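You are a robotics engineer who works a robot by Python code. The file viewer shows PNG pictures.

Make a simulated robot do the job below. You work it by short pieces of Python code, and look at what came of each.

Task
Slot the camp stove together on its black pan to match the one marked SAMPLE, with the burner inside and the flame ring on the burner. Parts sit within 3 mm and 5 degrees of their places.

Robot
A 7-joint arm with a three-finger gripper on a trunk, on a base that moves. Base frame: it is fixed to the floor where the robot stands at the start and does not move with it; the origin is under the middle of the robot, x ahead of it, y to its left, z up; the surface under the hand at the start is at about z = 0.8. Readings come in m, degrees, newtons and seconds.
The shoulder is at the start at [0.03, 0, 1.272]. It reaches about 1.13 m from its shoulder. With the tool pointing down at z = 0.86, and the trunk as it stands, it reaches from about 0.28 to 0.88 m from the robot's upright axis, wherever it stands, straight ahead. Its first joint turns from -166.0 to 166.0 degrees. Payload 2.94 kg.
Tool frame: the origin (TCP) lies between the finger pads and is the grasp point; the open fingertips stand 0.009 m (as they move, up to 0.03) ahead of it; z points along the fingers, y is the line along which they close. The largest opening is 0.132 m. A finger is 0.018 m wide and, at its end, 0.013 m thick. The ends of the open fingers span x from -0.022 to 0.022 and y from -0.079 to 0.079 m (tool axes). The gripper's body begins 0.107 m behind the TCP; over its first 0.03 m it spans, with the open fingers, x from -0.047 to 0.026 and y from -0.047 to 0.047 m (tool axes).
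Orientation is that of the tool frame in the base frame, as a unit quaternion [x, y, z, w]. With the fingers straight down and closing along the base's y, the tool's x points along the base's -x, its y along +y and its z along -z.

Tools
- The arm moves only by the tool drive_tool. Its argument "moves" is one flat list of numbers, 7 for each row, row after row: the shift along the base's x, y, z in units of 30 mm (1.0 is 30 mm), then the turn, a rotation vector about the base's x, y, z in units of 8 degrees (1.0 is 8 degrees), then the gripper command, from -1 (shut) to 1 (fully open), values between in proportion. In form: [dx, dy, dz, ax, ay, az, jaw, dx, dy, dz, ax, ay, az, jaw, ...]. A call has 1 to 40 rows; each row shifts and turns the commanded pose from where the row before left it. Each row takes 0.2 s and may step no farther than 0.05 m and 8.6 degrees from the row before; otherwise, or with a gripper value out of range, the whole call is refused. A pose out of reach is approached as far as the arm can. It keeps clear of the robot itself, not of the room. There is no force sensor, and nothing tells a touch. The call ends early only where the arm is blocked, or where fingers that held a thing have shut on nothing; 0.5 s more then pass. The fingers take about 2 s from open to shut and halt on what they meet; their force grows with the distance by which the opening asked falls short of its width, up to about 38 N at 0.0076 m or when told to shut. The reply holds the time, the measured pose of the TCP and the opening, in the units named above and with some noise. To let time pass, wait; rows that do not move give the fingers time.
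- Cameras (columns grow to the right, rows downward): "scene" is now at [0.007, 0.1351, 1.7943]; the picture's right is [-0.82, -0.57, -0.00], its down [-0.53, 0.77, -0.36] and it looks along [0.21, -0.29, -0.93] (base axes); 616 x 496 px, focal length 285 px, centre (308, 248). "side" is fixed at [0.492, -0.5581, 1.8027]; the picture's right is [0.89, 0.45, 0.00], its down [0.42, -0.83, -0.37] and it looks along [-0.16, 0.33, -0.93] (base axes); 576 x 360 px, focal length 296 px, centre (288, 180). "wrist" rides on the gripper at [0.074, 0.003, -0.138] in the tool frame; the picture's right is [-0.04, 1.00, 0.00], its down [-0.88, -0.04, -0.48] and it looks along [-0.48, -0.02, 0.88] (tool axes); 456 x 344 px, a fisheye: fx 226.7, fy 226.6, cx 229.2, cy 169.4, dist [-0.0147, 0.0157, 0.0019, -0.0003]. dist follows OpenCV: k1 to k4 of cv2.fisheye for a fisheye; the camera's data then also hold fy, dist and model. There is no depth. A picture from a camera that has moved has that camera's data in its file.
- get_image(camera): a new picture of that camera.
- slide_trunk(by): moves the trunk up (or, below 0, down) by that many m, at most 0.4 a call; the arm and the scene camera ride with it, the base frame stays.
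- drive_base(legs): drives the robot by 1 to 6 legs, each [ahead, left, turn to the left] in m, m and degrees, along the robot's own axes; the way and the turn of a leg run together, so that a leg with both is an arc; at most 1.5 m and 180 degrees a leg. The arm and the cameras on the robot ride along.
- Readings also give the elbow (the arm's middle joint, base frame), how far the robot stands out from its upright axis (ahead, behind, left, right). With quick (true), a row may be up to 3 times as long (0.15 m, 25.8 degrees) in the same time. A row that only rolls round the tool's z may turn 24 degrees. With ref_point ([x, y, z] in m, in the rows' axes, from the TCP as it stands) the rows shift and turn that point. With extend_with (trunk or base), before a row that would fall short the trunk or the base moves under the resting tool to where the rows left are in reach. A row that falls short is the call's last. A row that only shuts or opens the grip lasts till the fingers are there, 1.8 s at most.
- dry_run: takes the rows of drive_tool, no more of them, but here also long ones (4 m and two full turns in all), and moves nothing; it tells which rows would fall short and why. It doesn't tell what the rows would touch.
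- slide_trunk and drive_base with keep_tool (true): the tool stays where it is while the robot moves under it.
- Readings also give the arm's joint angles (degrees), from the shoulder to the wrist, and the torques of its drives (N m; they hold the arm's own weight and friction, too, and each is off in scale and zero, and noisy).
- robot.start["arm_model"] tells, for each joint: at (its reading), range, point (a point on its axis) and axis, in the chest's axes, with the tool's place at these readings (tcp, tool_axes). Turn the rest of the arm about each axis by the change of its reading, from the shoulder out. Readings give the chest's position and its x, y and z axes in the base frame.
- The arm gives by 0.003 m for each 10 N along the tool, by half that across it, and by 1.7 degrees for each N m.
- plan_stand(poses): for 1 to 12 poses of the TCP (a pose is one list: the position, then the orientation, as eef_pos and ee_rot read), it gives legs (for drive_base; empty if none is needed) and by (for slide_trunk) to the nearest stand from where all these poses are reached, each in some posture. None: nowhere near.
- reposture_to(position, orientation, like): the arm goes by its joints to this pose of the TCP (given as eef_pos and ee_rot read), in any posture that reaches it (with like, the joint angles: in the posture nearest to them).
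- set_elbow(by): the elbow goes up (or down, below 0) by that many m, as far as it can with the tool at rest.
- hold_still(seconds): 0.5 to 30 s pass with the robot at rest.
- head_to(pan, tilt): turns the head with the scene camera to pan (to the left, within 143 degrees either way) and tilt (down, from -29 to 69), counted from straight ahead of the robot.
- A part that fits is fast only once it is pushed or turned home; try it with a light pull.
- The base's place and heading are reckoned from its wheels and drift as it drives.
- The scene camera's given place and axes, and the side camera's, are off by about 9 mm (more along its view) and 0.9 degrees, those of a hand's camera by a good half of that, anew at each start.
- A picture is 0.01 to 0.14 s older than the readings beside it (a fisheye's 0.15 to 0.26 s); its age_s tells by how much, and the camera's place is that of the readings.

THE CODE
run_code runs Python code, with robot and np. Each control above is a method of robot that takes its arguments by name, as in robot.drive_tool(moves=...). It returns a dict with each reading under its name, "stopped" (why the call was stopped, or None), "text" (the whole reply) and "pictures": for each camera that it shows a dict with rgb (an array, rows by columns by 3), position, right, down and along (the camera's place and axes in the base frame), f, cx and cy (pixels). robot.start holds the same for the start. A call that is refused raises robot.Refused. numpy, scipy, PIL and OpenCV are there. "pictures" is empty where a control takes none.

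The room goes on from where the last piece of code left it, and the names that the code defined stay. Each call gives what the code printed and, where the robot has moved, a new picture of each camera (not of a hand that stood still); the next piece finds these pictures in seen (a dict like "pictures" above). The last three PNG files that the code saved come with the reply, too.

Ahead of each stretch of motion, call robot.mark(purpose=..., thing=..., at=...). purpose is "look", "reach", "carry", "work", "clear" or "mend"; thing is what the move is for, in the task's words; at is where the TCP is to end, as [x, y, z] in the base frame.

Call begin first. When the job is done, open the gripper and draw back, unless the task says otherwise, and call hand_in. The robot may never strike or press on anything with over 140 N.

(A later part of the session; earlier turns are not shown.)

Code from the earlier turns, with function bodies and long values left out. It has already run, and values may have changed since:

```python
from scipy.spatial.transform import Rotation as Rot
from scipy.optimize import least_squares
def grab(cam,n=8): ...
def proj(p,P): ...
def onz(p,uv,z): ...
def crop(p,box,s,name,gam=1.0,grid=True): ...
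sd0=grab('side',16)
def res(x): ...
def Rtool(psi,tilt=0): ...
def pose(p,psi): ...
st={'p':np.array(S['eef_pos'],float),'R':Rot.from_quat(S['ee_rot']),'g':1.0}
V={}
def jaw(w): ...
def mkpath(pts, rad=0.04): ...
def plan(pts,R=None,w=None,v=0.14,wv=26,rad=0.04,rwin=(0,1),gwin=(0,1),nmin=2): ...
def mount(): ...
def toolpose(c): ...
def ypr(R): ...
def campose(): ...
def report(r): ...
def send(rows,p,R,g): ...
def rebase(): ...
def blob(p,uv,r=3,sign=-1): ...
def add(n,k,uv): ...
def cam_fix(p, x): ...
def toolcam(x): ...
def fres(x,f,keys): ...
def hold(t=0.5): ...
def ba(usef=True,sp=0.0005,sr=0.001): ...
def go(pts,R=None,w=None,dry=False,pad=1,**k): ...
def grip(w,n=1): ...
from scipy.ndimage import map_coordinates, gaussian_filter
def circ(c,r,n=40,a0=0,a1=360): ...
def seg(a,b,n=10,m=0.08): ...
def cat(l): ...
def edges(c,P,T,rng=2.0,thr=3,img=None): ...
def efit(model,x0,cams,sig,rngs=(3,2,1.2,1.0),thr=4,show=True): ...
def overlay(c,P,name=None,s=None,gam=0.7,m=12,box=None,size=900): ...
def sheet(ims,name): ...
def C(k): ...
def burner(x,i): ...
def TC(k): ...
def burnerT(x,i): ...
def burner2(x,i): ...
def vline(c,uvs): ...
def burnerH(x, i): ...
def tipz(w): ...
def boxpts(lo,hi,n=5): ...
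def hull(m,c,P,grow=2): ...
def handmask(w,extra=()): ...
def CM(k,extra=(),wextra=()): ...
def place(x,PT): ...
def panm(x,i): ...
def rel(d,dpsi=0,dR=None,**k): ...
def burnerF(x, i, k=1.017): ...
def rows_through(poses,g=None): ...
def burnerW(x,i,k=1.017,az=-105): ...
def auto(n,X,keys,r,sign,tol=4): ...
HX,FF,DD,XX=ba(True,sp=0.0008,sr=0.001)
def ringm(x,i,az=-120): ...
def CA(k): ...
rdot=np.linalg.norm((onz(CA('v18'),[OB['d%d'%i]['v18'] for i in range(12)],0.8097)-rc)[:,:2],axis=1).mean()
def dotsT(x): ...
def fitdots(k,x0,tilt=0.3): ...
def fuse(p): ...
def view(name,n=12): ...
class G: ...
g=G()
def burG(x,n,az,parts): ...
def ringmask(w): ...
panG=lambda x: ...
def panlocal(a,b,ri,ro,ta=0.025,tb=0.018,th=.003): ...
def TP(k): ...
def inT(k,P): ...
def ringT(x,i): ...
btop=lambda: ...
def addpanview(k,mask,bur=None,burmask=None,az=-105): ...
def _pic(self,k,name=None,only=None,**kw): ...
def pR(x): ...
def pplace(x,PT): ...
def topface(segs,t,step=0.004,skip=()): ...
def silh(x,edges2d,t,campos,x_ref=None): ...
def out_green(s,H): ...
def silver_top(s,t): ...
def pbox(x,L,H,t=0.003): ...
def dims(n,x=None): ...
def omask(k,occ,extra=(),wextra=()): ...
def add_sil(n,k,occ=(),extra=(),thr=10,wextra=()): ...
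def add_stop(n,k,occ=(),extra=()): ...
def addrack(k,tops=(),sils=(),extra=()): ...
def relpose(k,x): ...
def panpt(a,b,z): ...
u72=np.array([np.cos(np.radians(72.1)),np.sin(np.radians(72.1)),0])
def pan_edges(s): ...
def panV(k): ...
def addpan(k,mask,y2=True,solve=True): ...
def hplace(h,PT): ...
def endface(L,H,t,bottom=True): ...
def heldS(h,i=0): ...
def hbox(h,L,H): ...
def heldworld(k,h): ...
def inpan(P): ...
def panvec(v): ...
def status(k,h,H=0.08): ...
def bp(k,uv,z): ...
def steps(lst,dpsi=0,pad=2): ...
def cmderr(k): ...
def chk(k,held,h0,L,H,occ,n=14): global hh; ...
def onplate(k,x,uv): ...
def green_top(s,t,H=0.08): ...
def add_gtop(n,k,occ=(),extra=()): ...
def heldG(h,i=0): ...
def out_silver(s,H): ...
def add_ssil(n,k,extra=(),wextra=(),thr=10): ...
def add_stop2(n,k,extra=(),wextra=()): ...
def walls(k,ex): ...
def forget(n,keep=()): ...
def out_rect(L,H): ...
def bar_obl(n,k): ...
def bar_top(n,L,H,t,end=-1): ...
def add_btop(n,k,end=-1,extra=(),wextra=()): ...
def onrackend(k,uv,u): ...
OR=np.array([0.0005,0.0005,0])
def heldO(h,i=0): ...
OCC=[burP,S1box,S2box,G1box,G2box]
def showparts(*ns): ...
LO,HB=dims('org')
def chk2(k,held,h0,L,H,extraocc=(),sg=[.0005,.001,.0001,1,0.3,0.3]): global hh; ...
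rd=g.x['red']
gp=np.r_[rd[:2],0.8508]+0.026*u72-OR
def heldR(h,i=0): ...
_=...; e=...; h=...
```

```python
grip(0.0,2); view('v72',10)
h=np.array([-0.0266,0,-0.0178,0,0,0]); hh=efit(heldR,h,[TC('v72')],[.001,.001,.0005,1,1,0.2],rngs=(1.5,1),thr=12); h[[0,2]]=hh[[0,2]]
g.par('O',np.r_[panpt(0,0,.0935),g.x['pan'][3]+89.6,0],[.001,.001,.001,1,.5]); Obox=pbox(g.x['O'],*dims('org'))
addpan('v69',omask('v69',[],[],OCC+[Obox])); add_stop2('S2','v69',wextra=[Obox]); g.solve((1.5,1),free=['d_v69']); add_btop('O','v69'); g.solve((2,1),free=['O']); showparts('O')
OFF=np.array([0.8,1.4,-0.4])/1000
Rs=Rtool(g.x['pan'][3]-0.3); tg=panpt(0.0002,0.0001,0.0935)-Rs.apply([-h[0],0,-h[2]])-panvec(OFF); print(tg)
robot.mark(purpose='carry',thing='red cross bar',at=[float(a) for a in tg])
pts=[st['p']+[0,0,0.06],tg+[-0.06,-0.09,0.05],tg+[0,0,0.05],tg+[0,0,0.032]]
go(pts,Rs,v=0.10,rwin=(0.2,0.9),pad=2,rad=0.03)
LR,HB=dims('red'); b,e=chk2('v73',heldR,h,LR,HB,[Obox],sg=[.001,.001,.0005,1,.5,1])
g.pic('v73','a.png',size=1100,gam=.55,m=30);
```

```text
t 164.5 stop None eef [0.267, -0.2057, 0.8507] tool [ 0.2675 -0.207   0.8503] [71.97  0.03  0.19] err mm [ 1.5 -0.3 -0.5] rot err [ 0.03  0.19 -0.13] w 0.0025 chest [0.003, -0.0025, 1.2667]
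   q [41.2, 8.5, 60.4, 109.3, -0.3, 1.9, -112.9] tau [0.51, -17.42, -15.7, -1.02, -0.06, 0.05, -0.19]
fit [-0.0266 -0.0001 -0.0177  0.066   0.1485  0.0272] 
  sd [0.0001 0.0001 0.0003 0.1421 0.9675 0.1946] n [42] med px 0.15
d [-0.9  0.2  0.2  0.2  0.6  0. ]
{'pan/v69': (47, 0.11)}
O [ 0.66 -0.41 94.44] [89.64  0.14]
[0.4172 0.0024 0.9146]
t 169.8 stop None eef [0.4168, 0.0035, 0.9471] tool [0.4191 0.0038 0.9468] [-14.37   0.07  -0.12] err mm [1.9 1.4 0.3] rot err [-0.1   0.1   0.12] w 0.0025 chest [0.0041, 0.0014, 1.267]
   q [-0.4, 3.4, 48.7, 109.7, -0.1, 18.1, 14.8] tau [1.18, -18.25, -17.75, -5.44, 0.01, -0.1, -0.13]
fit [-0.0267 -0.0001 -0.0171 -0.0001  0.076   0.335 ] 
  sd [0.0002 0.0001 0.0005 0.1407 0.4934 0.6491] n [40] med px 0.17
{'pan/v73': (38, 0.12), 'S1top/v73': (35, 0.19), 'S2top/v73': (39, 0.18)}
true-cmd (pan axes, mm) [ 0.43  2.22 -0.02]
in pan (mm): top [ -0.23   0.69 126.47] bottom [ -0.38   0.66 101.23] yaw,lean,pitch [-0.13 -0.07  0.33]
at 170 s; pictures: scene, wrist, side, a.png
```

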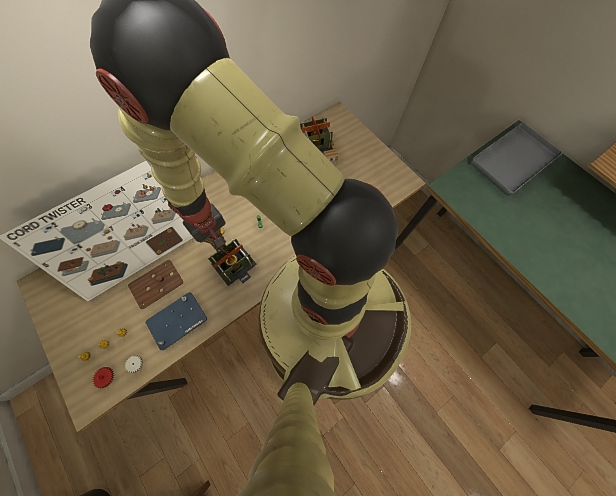

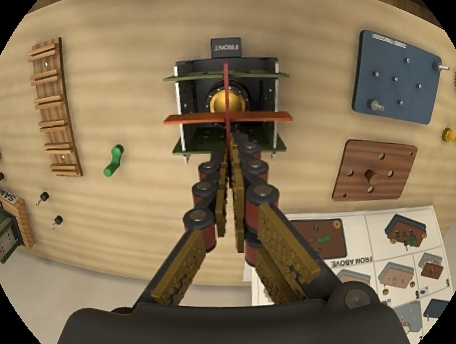

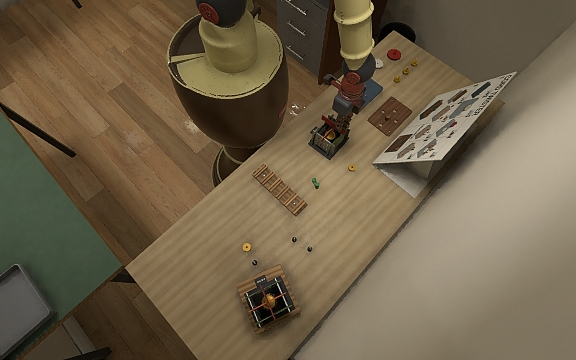

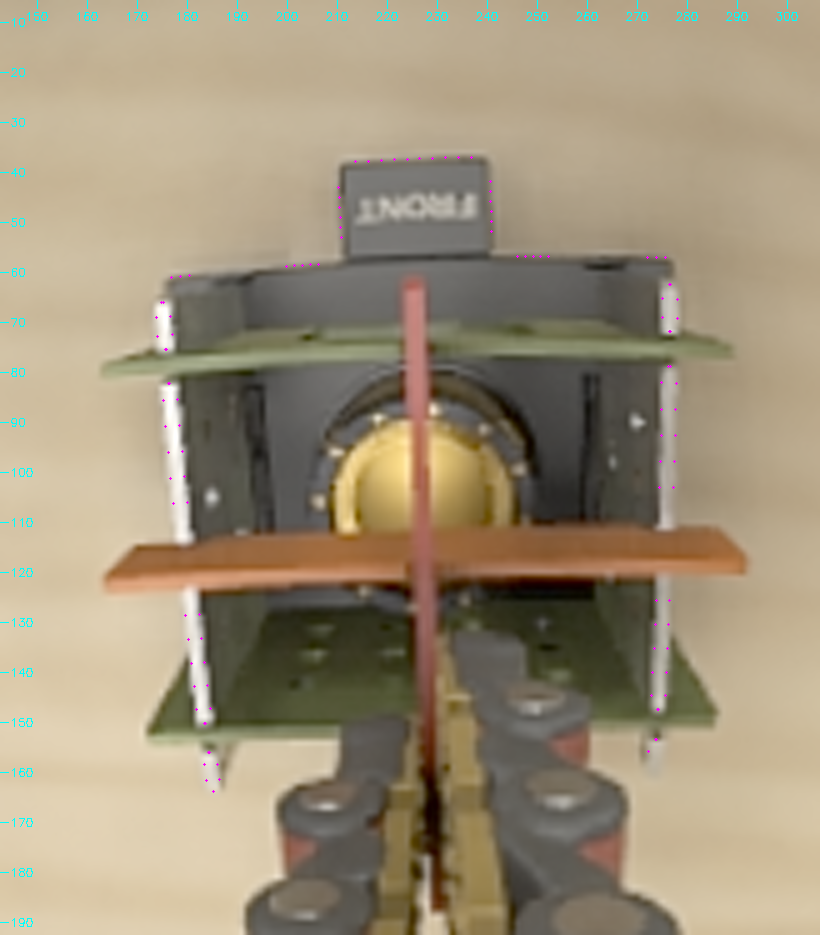

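```python
def add_ends(n,k,extra=(),wextra=()):
    cp=g.cam(k)['position']; xr_=g.x[n].copy()
    def o(x):
        L,H=dims(n,x); return [((-L,0),(-.048,0),2),((-.040,0),(-.005,0),8),((.005,0),(.04,0),8),((.048,0),(L,0),2),((L,0),(L,-.025),5),((-L,-.025),(-L,0),5)]
    o0=o(g.x); g.edge(n+'sil',k,lambda x:silh(x[n],list(zip(o(x),o0)),x['t'][0],cp,xr_),[n,'t'],omask(k,[],extra,wextra),thr=10)
rel([panvec([0.0002,0,-0.0175])],dpsi=-0.1,v=0.025,pad=2)
b,e=chk2('v74',heldR,h,LR,HB,[Obox])
for k in('v73','v74'):
    for n in('O','G1','G2'): add_ends(n,k,[hbox(hh,LR,HB)])
g.solve((1.5,1),free=['O','G1','G2']); showparts('O','G1','G2')
g.pic('v74','a.png',size=1100,gam=.55,m=20);
```

```text
t 171.1 stop None eef [0.4189, 0.0034, 0.93] tool [0.4194 0.0019 0.9282] [-14.3    0.06  -0.12] err mm [ 2.  -0.4 -0.9] rot err [-0.1   0.09  0.28] w 0.0025 chest [0.0043, 0.0014, 1.267]
   q [-0.3, 5.4, 49.9, 108.4, -0.1, 16.2, 14.8] tau [0.58, -19.1, -18.26, -3.97, -0.12, 0.09, -0.12]
fit [-0.0262 -0.0001 -0.0177  0.008   0.1419  0.0959] 
  sd [0.0002 0.0001 0.0001 0.1405 0.3426 0.311 ] n [43] med px 0.24
{'pan/v74': (38, 0.11), 'S1top/v74': (34, 0.19), 'S2top/v74': (40, 0.22)}
true-cmd (pan axes, mm) [ 1.05  1.39 -0.97]
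in pan (mm): top [  1.08  -0.18 107.41] bottom [ 1.04 -0.19 82.17] yaw,lean,pitch [-0.07 -0.02  0.1 ]
O [ 0.63 -0.05 94.62] [89.76  0.85]
G1 [-35.82   0.38  81.17] [89.52  0.26]
G2 [36.08  0.14 80.12] [89.72 -0.09]
at 171 s; pictures: scene, wrist, side, a.png
```

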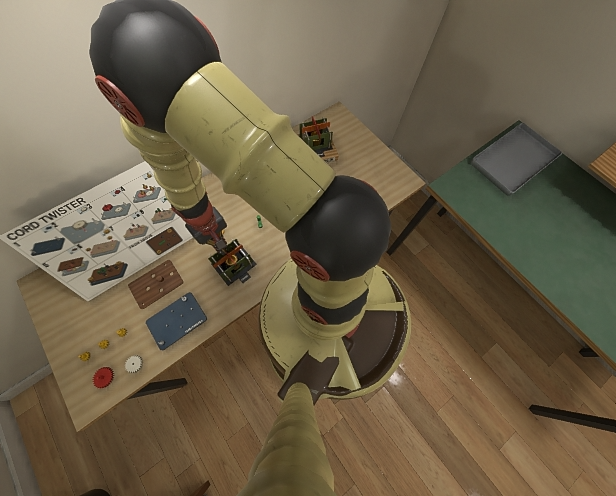

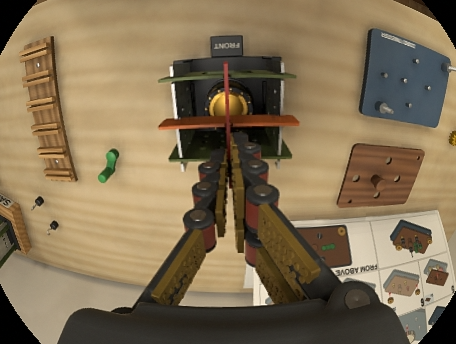

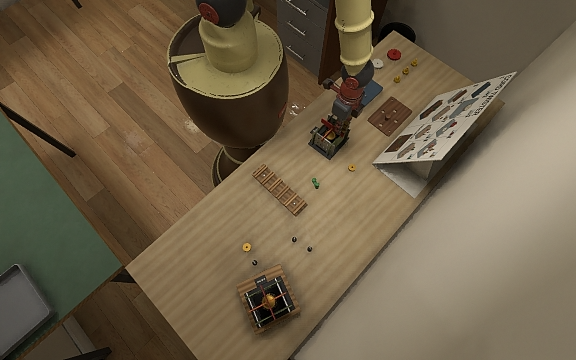

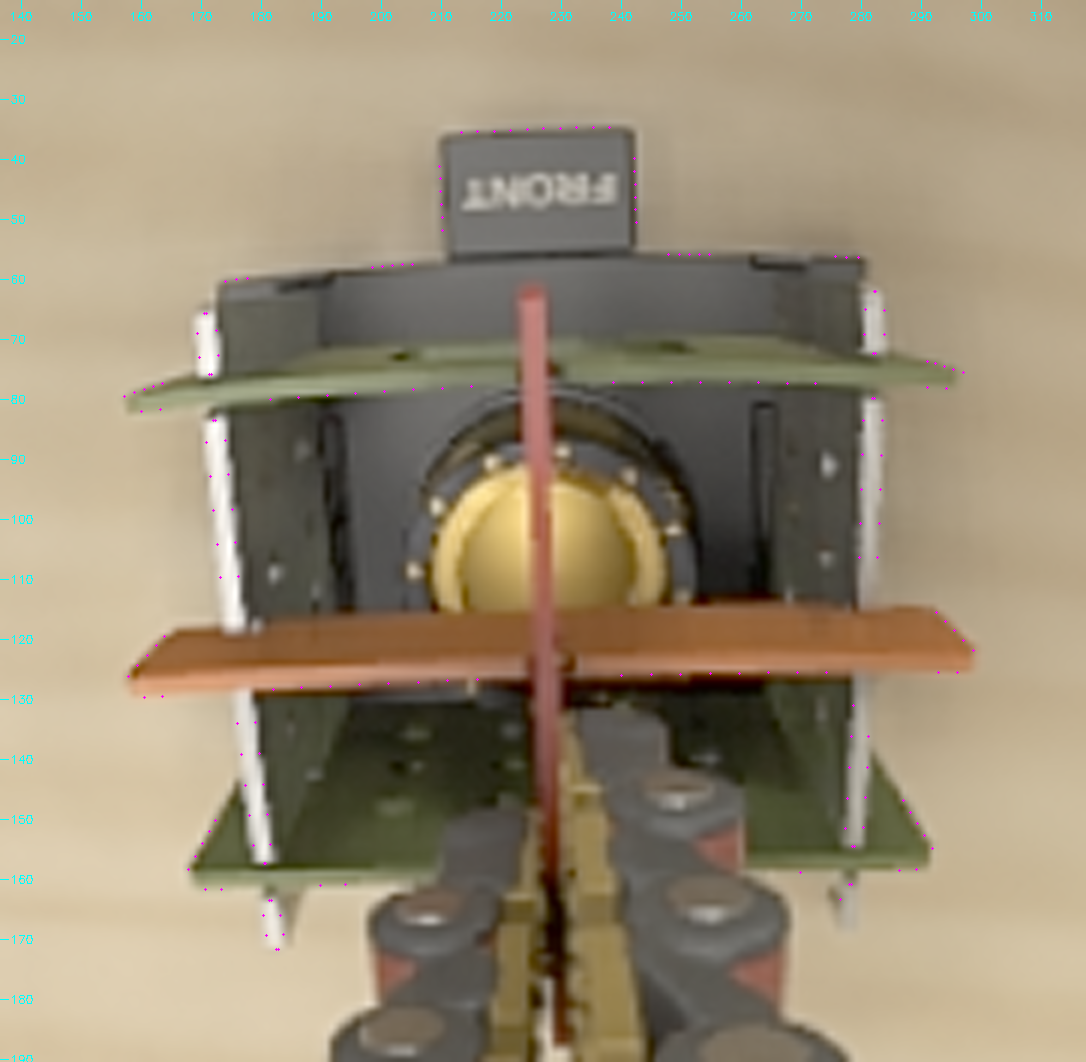

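```python
steps([(-0.4,0.3,-0.5),(-0.5,0.3,-2.3),(-0.5,0.3,-4.8),(-0.5,0.3,-7)])
b,e=chk2('v75',heldR,h,LR,HB,[Obox],sg=[.001,.001,.0005,1,.5,1])
if b[2]<0.0765 and abs(e[2])<1.2:
    dz=b[2]*1000-67.0; dx=(0.3-b[0]*1000)*0.5; dy=(0.1-b[1]*1000)*0.5
    robot.mark(purpose='work',thing='red cross bar',at=[float(a) for a in st['p']+[0,0,-dz/1000]])
    steps([(dx,dy,-dz*0.2),(dx,dy,-dz*0.5),(dx,dy,-dz*0.8),(dx,dy,-dz)])
    b,e=chk2('v76',heldR,h,LR,HB,[Obox],sg=[.001,.001,.0005,1,.5,1]); g.pic('v76','a.png',size=1100,gam=.55,m=20)
```

```text
t 172.6 stop None eef [0.4197, 0.0036, 0.9229] tool [0.4188 0.0036 0.9215] [-14.42   0.04  -0.16] err mm [ 1.9  0.8 -0.6] rot err [-0.15  0.08  0.16] w 0.0025 chest [0.0043, 0.0014, 1.267]
   q [-0.4, 6.2, 50.4, 107.8, -0.1, 15.5, 14.9] tau [0.18, -18.96, -17.65, -4.53, 0.01, -0.05, -0.13]
fit [-0.0261 -0.     -0.0177  0.224   0.1185  0.5746] 
  sd [0.0002 0.0001 0.0003 0.1441 0.5077 0.6001] n [39] med px 0.17
{'pan/v75': (38, 0.1), 'S1top/v75': (38, 0.2), 'S2top/v75': (38, 0.2)}
true-cmd (pan axes, mm) [ 1.8   1.35 -0.35]
in pan (mm): top [  1.43   0.2  101.03] bottom [ 1.17  0.17 75.78] yaw,lean,pitch [ 0.08 -0.06  0.58]
t 173.9 stop None eef [0.418, 0.0031, 0.9142] tool [0.4189 0.0037 0.9141] [-14.35   0.15  -0.14] err mm [2.4 0.8 0.9] rot err [-0.1   0.18  0.23] w 0.0025 chest [0.0042, 0.0014, 1.267]
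   q [-0.5, 7.1, 50.9, 107.2, -0.2, 14.7, 15.0] tau [0.37, -18.24, -17.07, -4.31, 0.01, 0.07, -0.09]
fit [-0.026  -0.0001 -0.0177 -0.042   0.3914  0.5858] 
  sd [0.0006 0.0001 0.0004 0.1595 0.5715 1.0565] n [41] med px 0.21
{'pan/v76': (38, 0.12), 'S1top/v76': (33, 0.22), 'S2top/v76': (37, 0.11)}
true-cmd (pan axes, mm) [1.7  1.74 0.09]
in pan (mm): top [ 0.95  0.5  92.71] bottom [ 0.66  0.61 67.46] yaw,lean,pitch [-0.18  0.25  0.67]
at 174 s; pictures: scene, wrist, side, a.png
```

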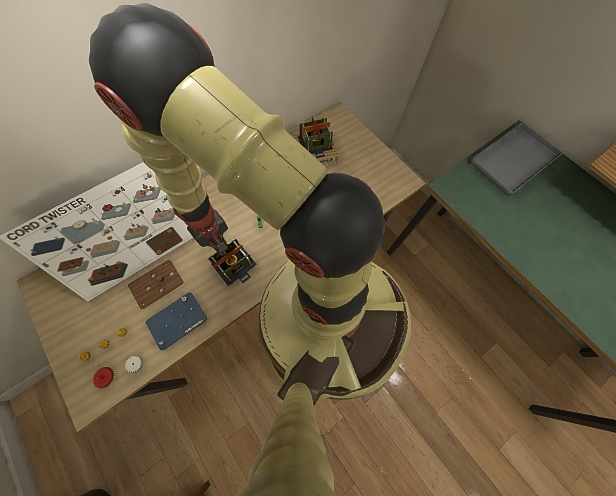

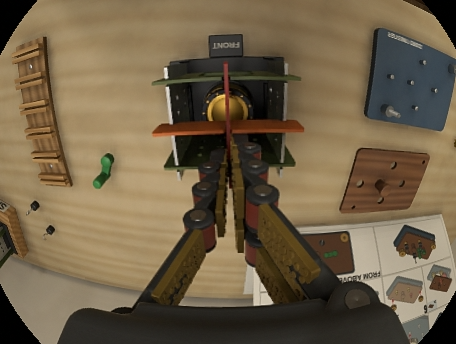

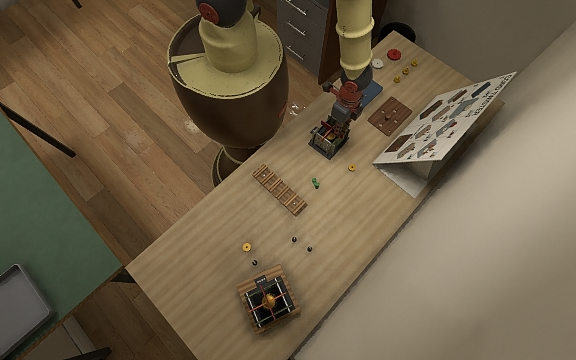

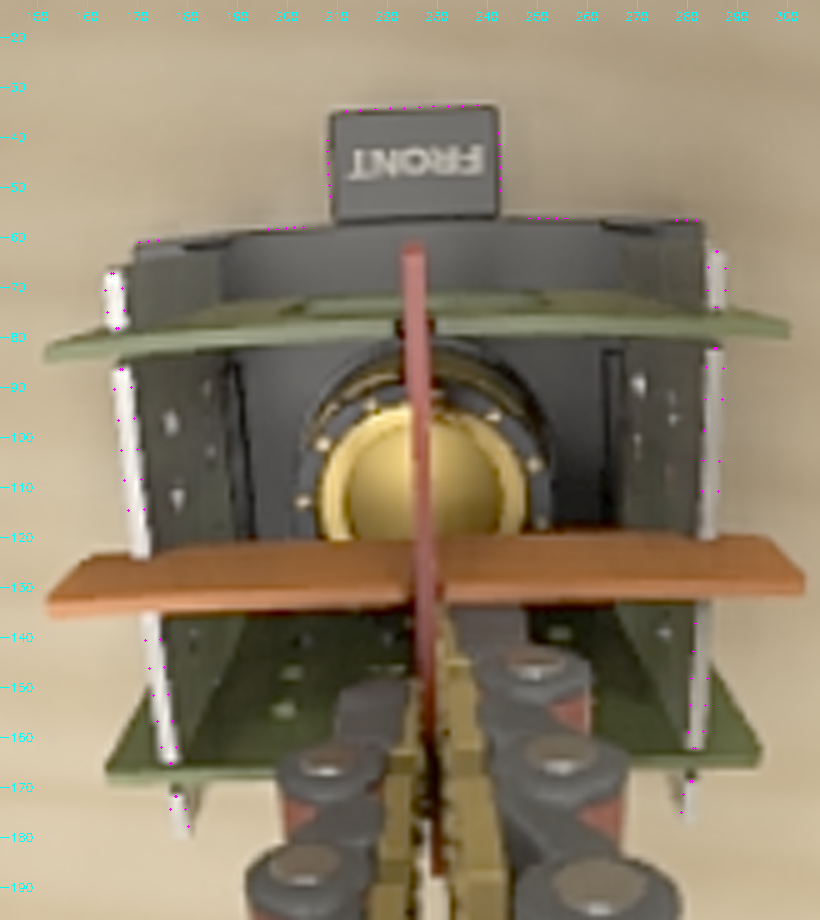

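```python
robot.mark(purpose='clear',thing='red cross bar',at=[0.37,-0.12,1.02])
send(*rows_through([(st['p']+[0,0,0.001],st['R'],jaw(0.014))]*3))
print(st['last']['gripper_width'])
if st['last']['gripper_width']>0.009:
    rel([0,0,0.04],v=0.06,pad=2)
    view('v77',16)
    g.par('R',np.r_[panpt(0.0005,0,.093),g.x['pan'][3],0],[.001,.001,.002,1,.5]); Rbox=pbox(g.x['R'],*dims('red'))
    k='v77'; addpan(k,omask(k,[],[],OCC+[Obox,Rbox]))
    for n in('S1','S2','G1','G2','O'): forget(n); g.sg[n][2]=0.002
    for n in('S1','S2'): add_stop2(n,k,wextra=[Obox])
    for n in('O','G1','G2'): add_ends(n,k,wextra=[Rbox])
    add_btop('R',k); ALL=['S1','S2','G1','G2','O','R']; g.solve((2,1),free=ALL); showparts(*ALL); print({n:np.round(g.sd[n][:3]*1000,1) for n in ALL})
    g.pic(k,'a.png',size=1100,gam=.55,m=20)
```

```text
t 174.6 stop None eef [0.417, 0.0033, 0.9146] tool [0.4178 0.0034 0.9147] [-14.42   0.19  -0.26] err mm [1.3 0.6 0.4] rot err [-0.2   0.24  0.16] w 0.0141 chest [0.0044, 0.0015, 1.267]
   q [-0.5, 7.0, 50.8, 107.3, -0.3, 14.7, 15.1] tau [0.6, -18.78, -17.17, -4.51, -0.09, -0.04, -0.07]
0.0141
t 175.9 stop None eef [0.4195, 0.005, 0.9538] tool [0.4179 0.0051 0.9546] [-14.37   0.06  -0.13] err mm [1.4 2.3 0.3] rot err [-0.11  0.09  0.22] w 0.0141 chest [0.0042, 0.0015, 1.267]
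   q [-0.6, 2.7, 48.1, 110.0, -0.3, 19.1, 15.2] tau [0.5, -17.59, -17.63, -4.89, 0.04, 0.12, -0.1]
d [-0.2  0.2 -0.4  0.1  0.1 -0.6]
{'pan/v77': (38, 0.19)}
S1 [ 1.1  43.83 79.57] [-0.26 -1.17]
S2 [  0.31 -43.86  81.23] [-0.18  0.08]
G1 [-35.37   0.24  82.23] [89.41  0.8 ]
G2 [36.44 -0.24 79.63] [89.46 -0.15]
O [ 0.73 -0.23 96.28] [89.54  0.76]
R [ 1.77 -0.32 91.07] [-0.45  0.18]
{'S1': array([0.2, 0.1, 0.7]), 'S2': array([0.1, 0.2, 0.6]), 'G1': array([0.1, 0.4, 1.4]), 'G2': array([0.2, 0.2, 0.7]), 'O': array([0.2, 0.2, 0.7]), 'R': array([0.1, 0.1, 0.6])}
at 176 s; pictures: scene, wrist, side, a.png
```

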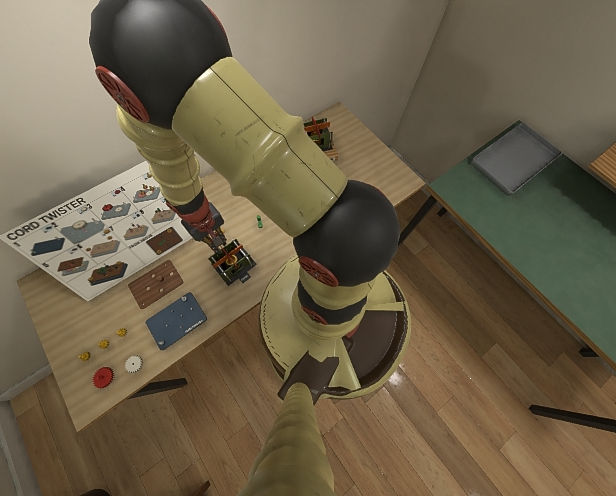

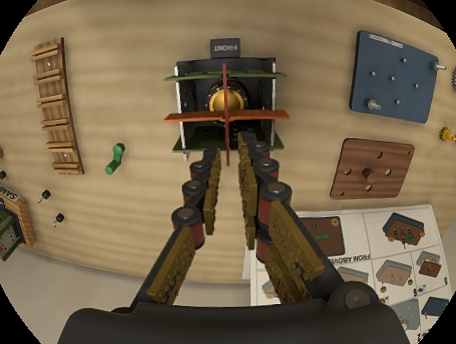

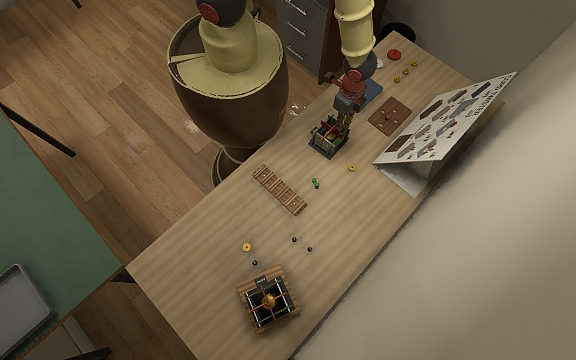

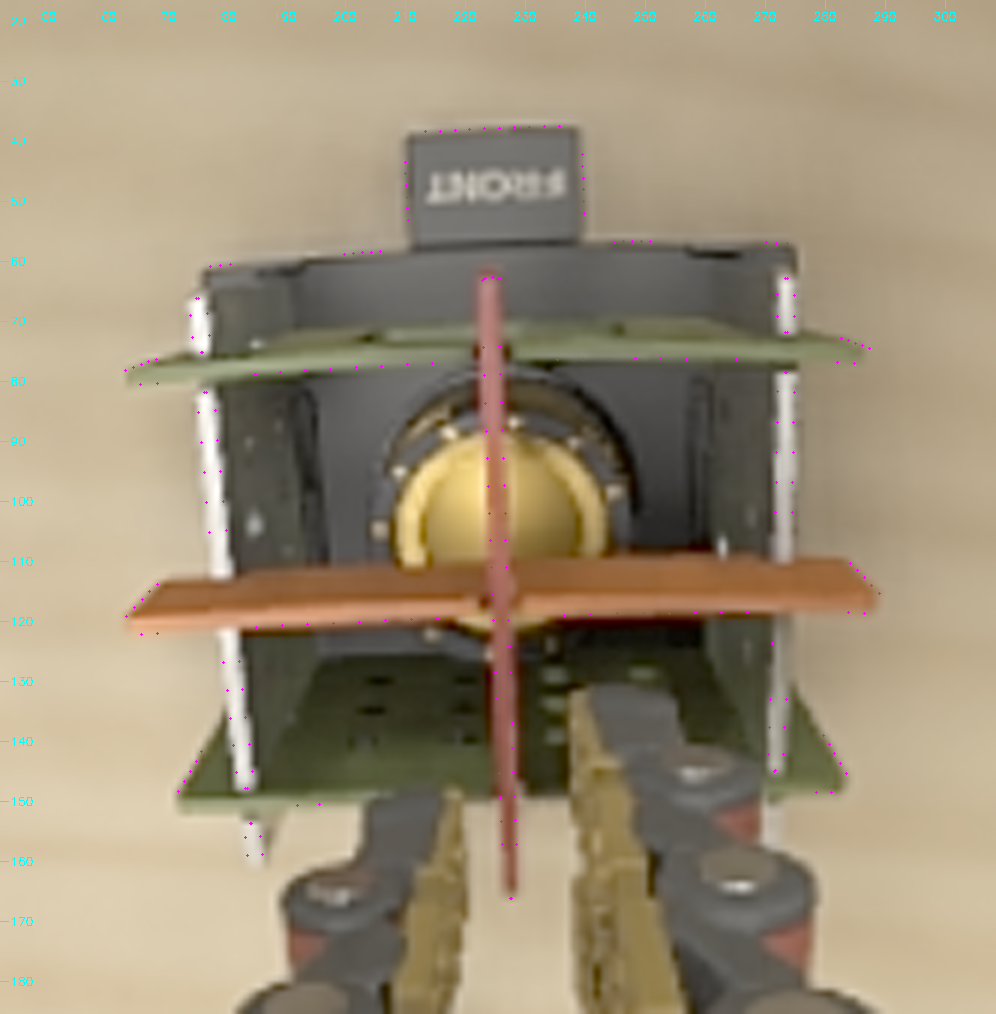

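```python
robot.mark(purpose='clear',thing='camp stove',at=[0.355,-0.18,1.01])
go([st['p']+[-0.005,-0.015,0.035],(0.355,-0.18,1.01)],w=0.132,v=0.10,gwin=(0.1,0.95),pad=3)
k='v78'; view(k,20); addpan(k,omask(k,[],[],OCC+[Obox,Rbox]))
c=g.cam(k)
def rect(x,L,H): return pplace(x,cat([seg((-L,0,0),(L,0,0),25,0),seg((-L,0,0),(-L,0,-H),8,0),seg((L,0,0),(L,0,-H),8,0)]))[0]
def ideal(P0,yaw):
    pp=lambda a,b,z:P0+Rot.from_euler('z',yaw,degrees=True).apply([a,b,z])
    return np.vstack([rect(np.r_[pp(0,s*.0439,.08),yaw,0],.0475,.08) for s in(-1,1)]+[rect(np.r_[pp(s*.036,0,.08),yaw+90,0],.0565,.08) for s in(-1,1)]+[rect(np.r_[pp(0,0,.0935),yaw+90,0],.0564,.025),rect(np.r_[pp(0,0,.0935),yaw,0],.0485,.025)])
overlay(c,ideal(g.x['pan'][:3],g.x['pan'][3]),'a.png',size=1100,gam=.6)
# the same ideal model laid over the sample
a,b=g.x['Xsp1'],g.x['Xsp2']; yw=np.degrees(np.arctan2(*(a-b)[[1,0]]))-90; P0=(a+b)/2+0.0527*np.array([np.cos(np.radians(yw)),np.sin(np.radians(yw)),0])
def sres(x):
    pp=lambda p:x[:3]+Rot.from_euler('z',x[3],degrees=True).apply(p); r=[]
    for kk,p,uv in[('v2',(-.0527,.0617,0),(70.5,142.3)),('v2',(-.0527,-.0617,0),(23.6,127)),('v2',(.0527,.0617,0),(72.3,192)),('v0',(-.0527,.0617,0),(228.5,248)),('v0',(-.0527,-.0617,0),(181.2,224)),('v0',(.0527,-.0617,0),(161.2,249.7)),('v1',(-.0527,.0617,0),(168,198))]: r.append(proj(g.cam(kk),pp(p))[0]-uv)
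    return np.concatenate(r)
xs=least_squares(sres,np.r_[P0,yw],x_scale=[.001]*3+[1]).x; print(xs, 'sample bar tops above its pan',g.x['Xredb'][2]-xs[2],g.x['Xor2'][2]-xs[2])
sheet([overlay(g.cam(kk),ideal(xs[:3],xs[3]),size=750,gam=.7) for kk in('v0','v2')],'b.png')
sdE=grab('side',12); scE=grab('scene',12)
sheet([crop(sd0,(190,20,530,350),2,None,1,False),crop(sdE,(190,20,530,350),2,None,1,False)],'c.png')
```

```text
t 179.4 stop None eef [0.3569, -0.1797, 1.01] tool [ 0.3564 -0.18    1.01  ] [-14.65   0.02  -0.18] err mm [1.4 0.  0. ] rot err [-0.16  0.07 -0.07] w 0.1316 chest [0.0044, -0.0004, 1.2664]
   q [28.9, -4.4, 44.2, 115.2, -0.2, 24.9, -14.1] tau [0.56, -16.51, -17.64, -6.05, -0.05, -0.07, -0.14]
d [ 0.2  0.  -0.4 -0.2 -0.1 -0.2]
{'pan/v78': (60, 0.12)}
[  0.4551  -0.5892   0.8318 -37.5845] sample bar tops above its pan 0.09460734098107759 0.09461400827094668
at 179 s; pictures: scene, wrist, side, a.png, b.png, c.png
```

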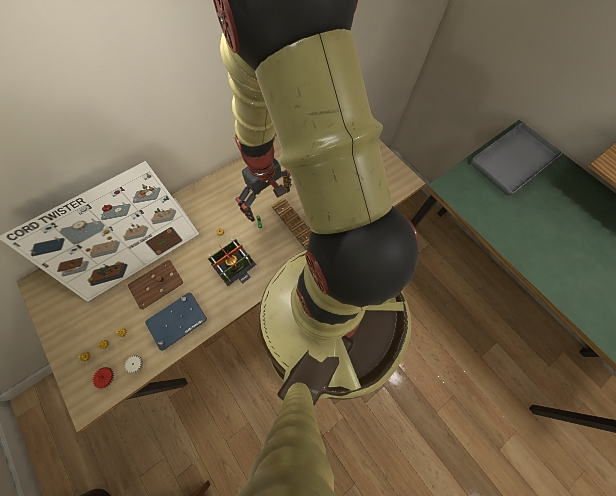

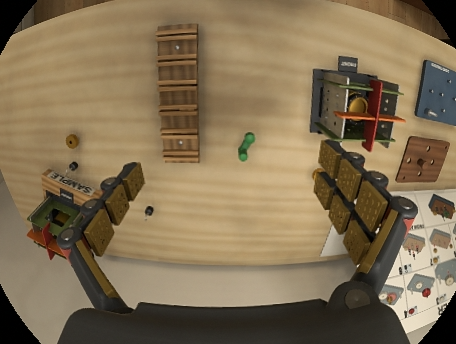

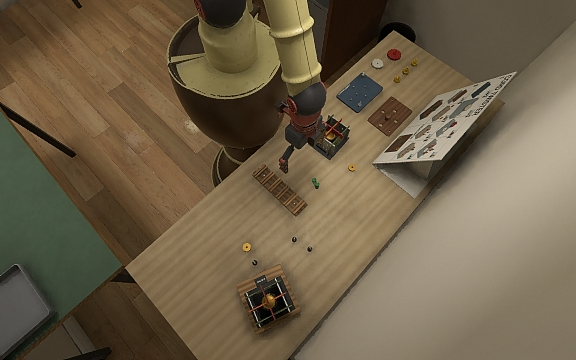

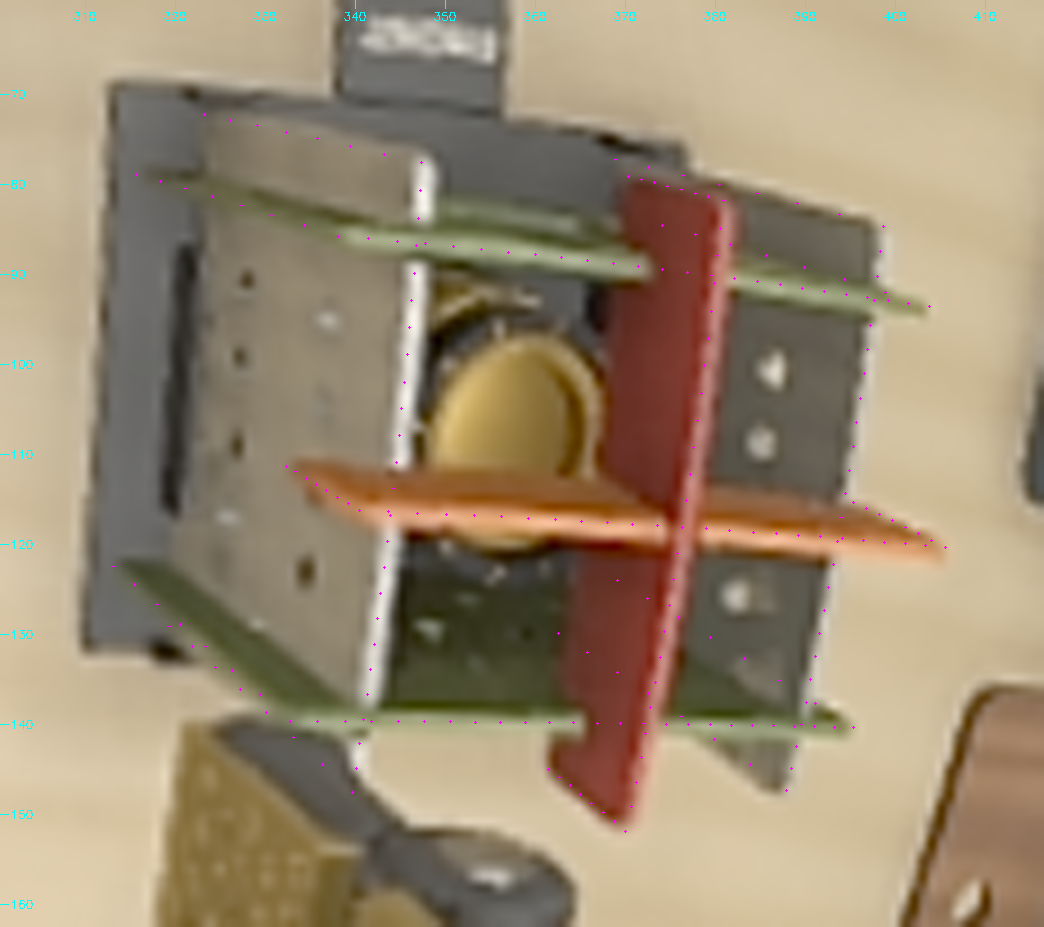

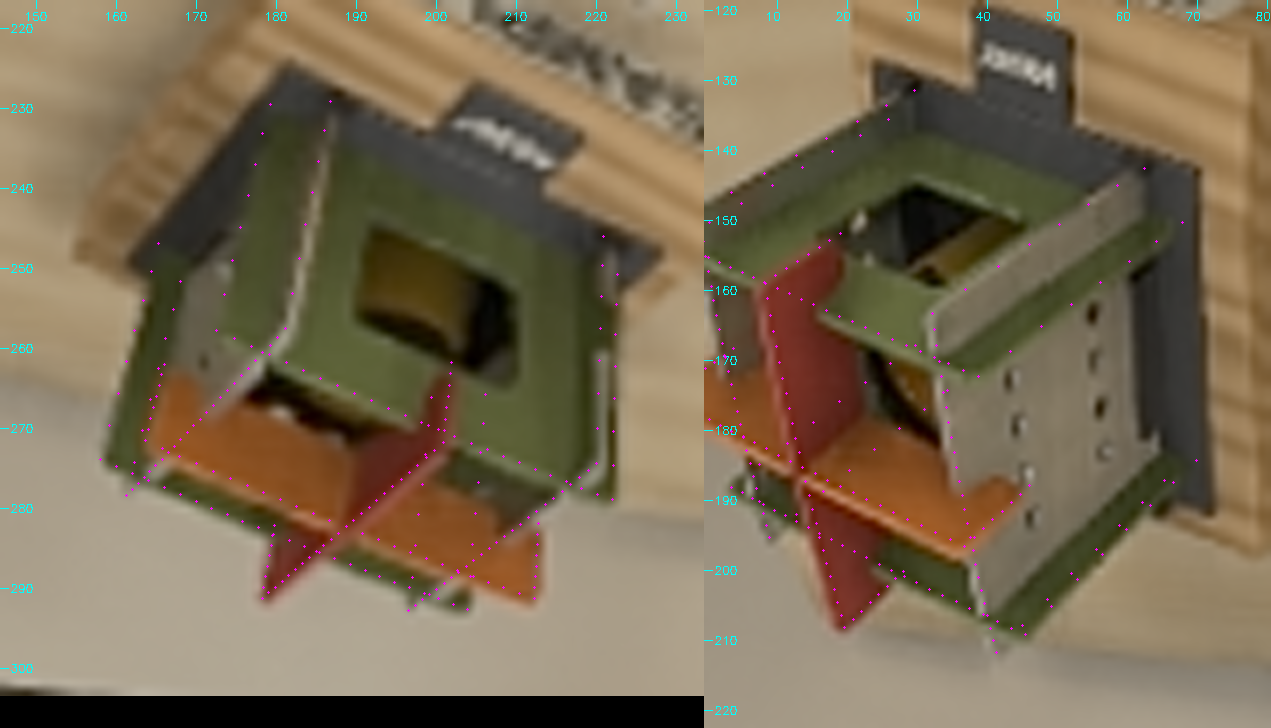

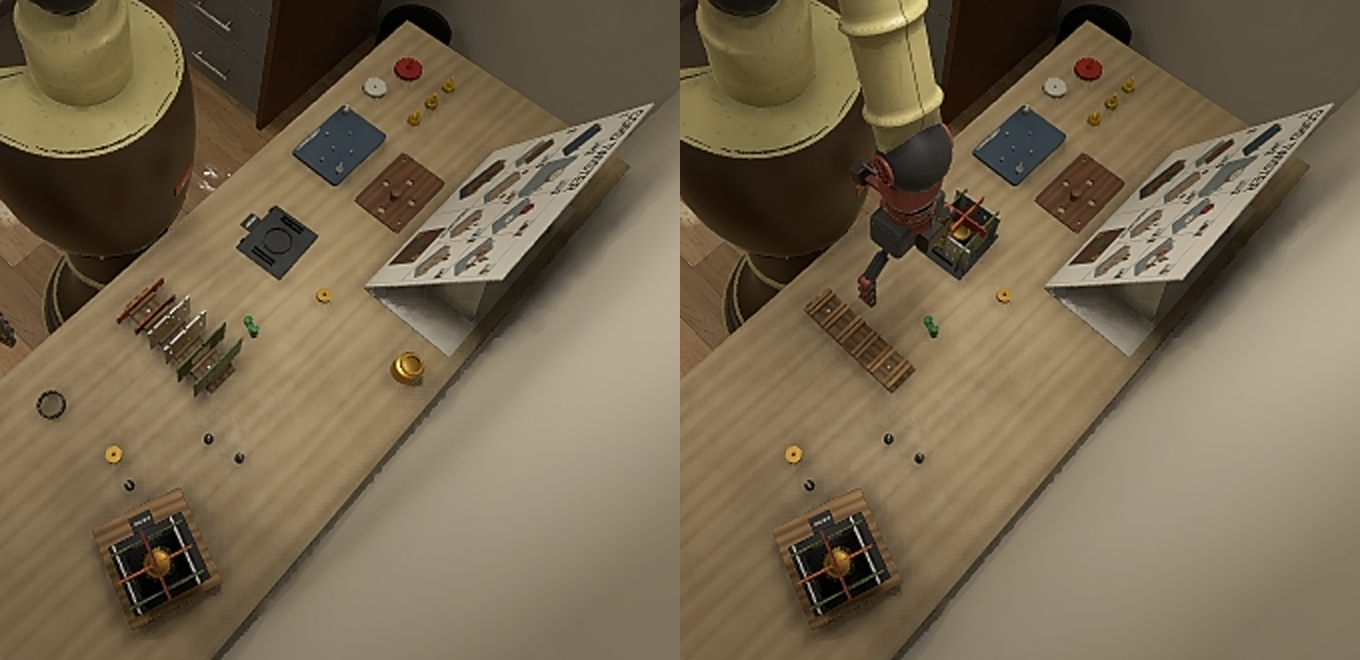

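```python
def dotsW(x):
    a=np.radians(x[3]+30*np.arange(12)); return Rot.from_rotvec([x[4],x[5],0],degrees=True).apply(np.stack([rdot*np.cos(a),rdot*np.sin(a),0*a],1))+x[:3]
p0=onz(g.cam('v50'),(194,115),0.8455)[0]; c0=np.r_[g.x['b3'],0.8455]; x=np.r_[c0,np.degrees(np.arctan2(*(p0-c0)[[1,0]])),0,0]
ks=['v27','v32','v34','v38','v43','v45','v50','v53','v58','v61','v73']
for it in range(3):
    ob=[]
    for k in ks:
        c=g.cam(k); m=handmask(V[k]['w']); U=proj(c,dotsW(x))
        for i,u in enumerate(U):
            if m[int(round(u[1])),int(round(u[0]))]: continue
            b=np.array(blob(c,u,2,1))
            if np.linalg.norm(b-u)<1.3: ob.append((c,i,b))
    o_=least_squares(lambda x:np.concatenate([(proj(c,dotsW(x)[i])[0]-b)/.25 for c,i,b in ob]),x,x_scale=[.001]*3+[1]*3,loss='cauchy'); x=o_.x
print(len(ob),'ring top in pan mm',np.round(inpan(x[:3])*1000,1),'tilt',np.round(x[4:],1),'burner height',g.x['bs'][4],'shoulder+ring',g.x['bs'][4]-g.x['bs'][3]+g.x['rg'][4])
```

```text
46 ring top in pan mm [-0.3 -0.5 43.1] tilt [-8.8 10.9] burner height 0.04144180785467079 shoulder+ring 0.04125417073741176
at 179 s; pictures: none, as the robot has not moved
```

```python
man={'v27':[(230.5,128),(242.3,132.5),(249.7,141.3),(251.3,152.4),(246.8,162.8),(237.7,169.3),(226,170.8),(215,167),(207.6,158.8),(204.7,148.2),(208.5,137),(218,129.7)],
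'v32':[(179.7,122.5),(191,126),(199.3,134.8),(201.5,145.6),(198.2,155.4),(189.7,162),(179.2,164),(169,160.6),(160.8,152.6),(157.6,142.2),(160.5,132.2),(168.3,124.5)],
'v50':[(194,115),(204.6,119),(211.7,126.8),(214,137.2),(210.3,146.4),(202.6,152.6),(192.6,154),(182.8,151),(175.6,143.7),(173,134),(175.8,124.2),(183.4,117)],
'v44':[(283.8,127.5),(295.7,132.8),(302.5,142),(302.8,153.6),(297.2,164),(286.6,171),(274.5,172.4),(260,137),(270.8,129)]}
ob=[]; x=np.r_[c0,0,0,0]
P=onz(g.cam('v27'),man['v27'],0.845); x[3]=np.degrees(np.angle(np.mean(((P-c0)[:,0]+1j*(P-c0)[:,1])**12)))/12
for k,l in man.items():
    c=g.cam(k); U=proj(c,dotsW(x))
    for uv in l: ob.append((c,np.linalg.norm(U-uv,axis=1).argmin(),np.array(uv)))
o_=least_squares(lambda x:np.concatenate([(proj(c,dotsW(x)[i])[0]-b) for c,i,b in ob]),x,x_scale=[.001]*3+[1]*3); x=o_.x
print(len(ob),'rms px',np.sqrt(np.mean(o_.fun**2)),'ring top in pan mm',np.round(inpan(x[:3])*1000,1),'tilt',np.round(x[4:],1))
sheet([overlay(g.cam(k),dotsW(x),size=480,gam=.6,m=6) for k in('v32','v50','v77')],'a.png')
```

```text
45 rms px 0.20935665869033587 ring top in pan mm [ 0.6 -0.5 47.5] tilt [0.6 1.7]
at 179 s; pictures: a.png
```

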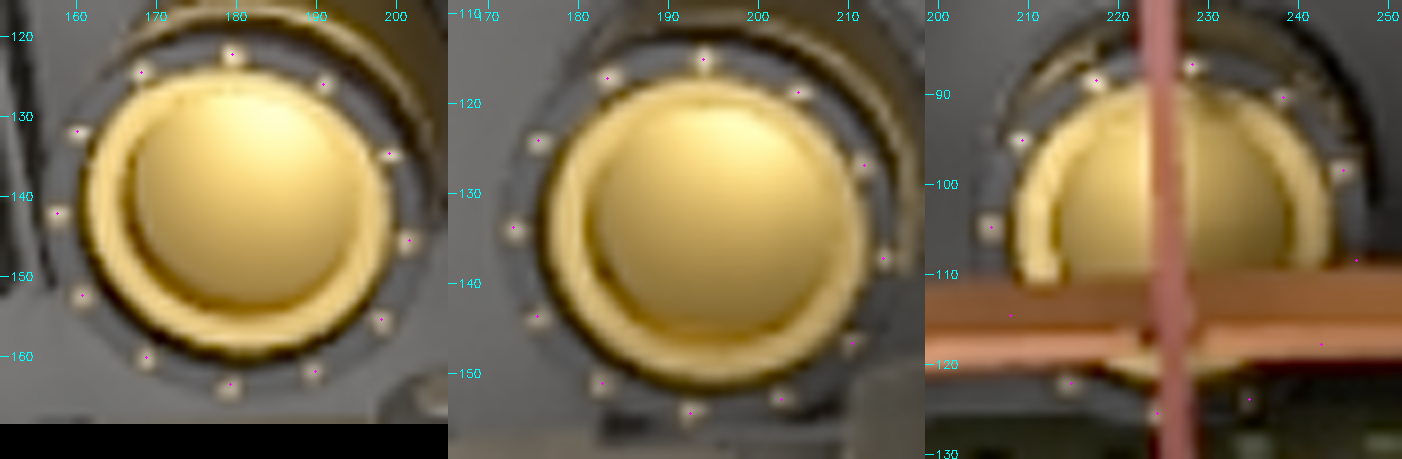

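```python
def dotsW2(x):
    a=np.radians(x[3]+30*np.arange(12)); return Rot.from_rotvec([x[4],x[5],0],degrees=True).apply(np.stack([x[6]*np.cos(a),x[6]*np.sin(a),0*a],1))+x[:3]
x=np.r_[x[:6],rdot]
ks=['v27','v32','v33','v35','v38','v42','v44','v45','v49','v50','v52','v53','v57','v58','v60','v61']
for it in range(2):
    ob=[]
    for k in ks:
        c=g.cam(k); m=handmask(V[k]['w']); U=proj(c,dotsW2(x))
        for i,u in enumerate(U):
            if m[int(round(u[1])),int(round(u[0]))]: continue
            gg=c['rgb'][...,2]; yy,xx=np.mgrid[-1.2:1.21:.1,-1.2:1.21:.1]; v=map_coordinates(gg,[u[1]+yy,u[0]+xx],order=3); j=np.unravel_index(v.argmax(),v.shape)
            if 0<j[0]<24 and 0<j[1]<24: ob.append((c,i,u+[xx[j],yy[j]]))
    o_=least_squares(lambda x:np.concatenate([(proj(c,dotsW2(x)[i])[0]-b)/.25 for c,i,b in ob]),x,x_scale=[.001]*3+[1]*3+[.001],loss='cauchy'); x=o_.x
print(len(ob),'dots in pan mm',np.round(inpan(x[:3])*1000,1),'tilt',np.round(x[4:6],1),'r',x[6],'sd',np.sqrt(np.diag(np.linalg.inv(o_.jac.T@o_.jac)))); xdots=x
print('dots on table above table',np.mean([XX['d%d'%i][2] for i in range(12)])-(g.x['pan'][2]-g.x['pans'][6]))
def cm(k):
    c=g.cam(k); c['mask']=handmask(V[k]['w']); return c
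cs=[cm(k) for k in ks]; azs=[np.degrees(np.arctan2(*(c['position']-c0)[[1,0]])) for c in cs]
def rimm(x,i):
    P,T=cat([circ((0,0,0),x[3],20,azs[i]+90,azs[i]+280),circ((0,0,0),x[4],20,azs[i]+80,azs[i]+290)]); Rb=Rot.from_rotvec([x[5],x[6],0],degrees=True); return Rb.apply(P)+x[:3],Rb.apply(T)
xr_=efit(rimm,[*g.x['b3'],.8455,.0185,.0148,0,0],cs,[.002,.002,.003,.001,.001,3,3],rngs=(1.5,1,1),thr=12); print('burner rim in pan',inpan(xr_[:3])*1000)
sheet([crop(V['v17'],(205,240,245,282),12,None,.5),crop(V['v28'],(205,258,245,300),12,None,.5),crop(V['v39'],(228,258,268,300),12,None,.5)],'a.png')
sheet([crop(V['v35'],(148,105,215,180),10,None,.5),crop(V['v44'],(243,103,310,178),10,None,.5)],'b.png')
sheet([crop(V['v0'],(172,240,216,280),12,None,.4),crop(V['v2'],(15,140,55,188),12,None,.4),crop(V['v1'],(115,195,150,245),12,None,.4)],'c.png')
```

```text
152 dots in pan mm [ 0.6 -0.5 47.6] tilt [0.  1.1] r 0.021698135766274204 sd [0.     0.     0.0001 0.0886 0.3279 0.3273 0.    ]
dots on table above table 0.00933839205818665
fit [ 0.3919  0.0099  0.8466  0.0188  0.015  -1.0681 -0.773 ] 
  sd [0.0001 0.0001 0.0001 0.     0.     0.5143 0.5617] n [34, 40, 40, 40, 33, 31, 33, 20, 40, 40, 29, 27, 33, 26, 26, 18] med px 0.1
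burner rim in pan [-0.3344 -0.3639 43.6265]
at 179 s; pictures: a.png, b.png, c.png
```

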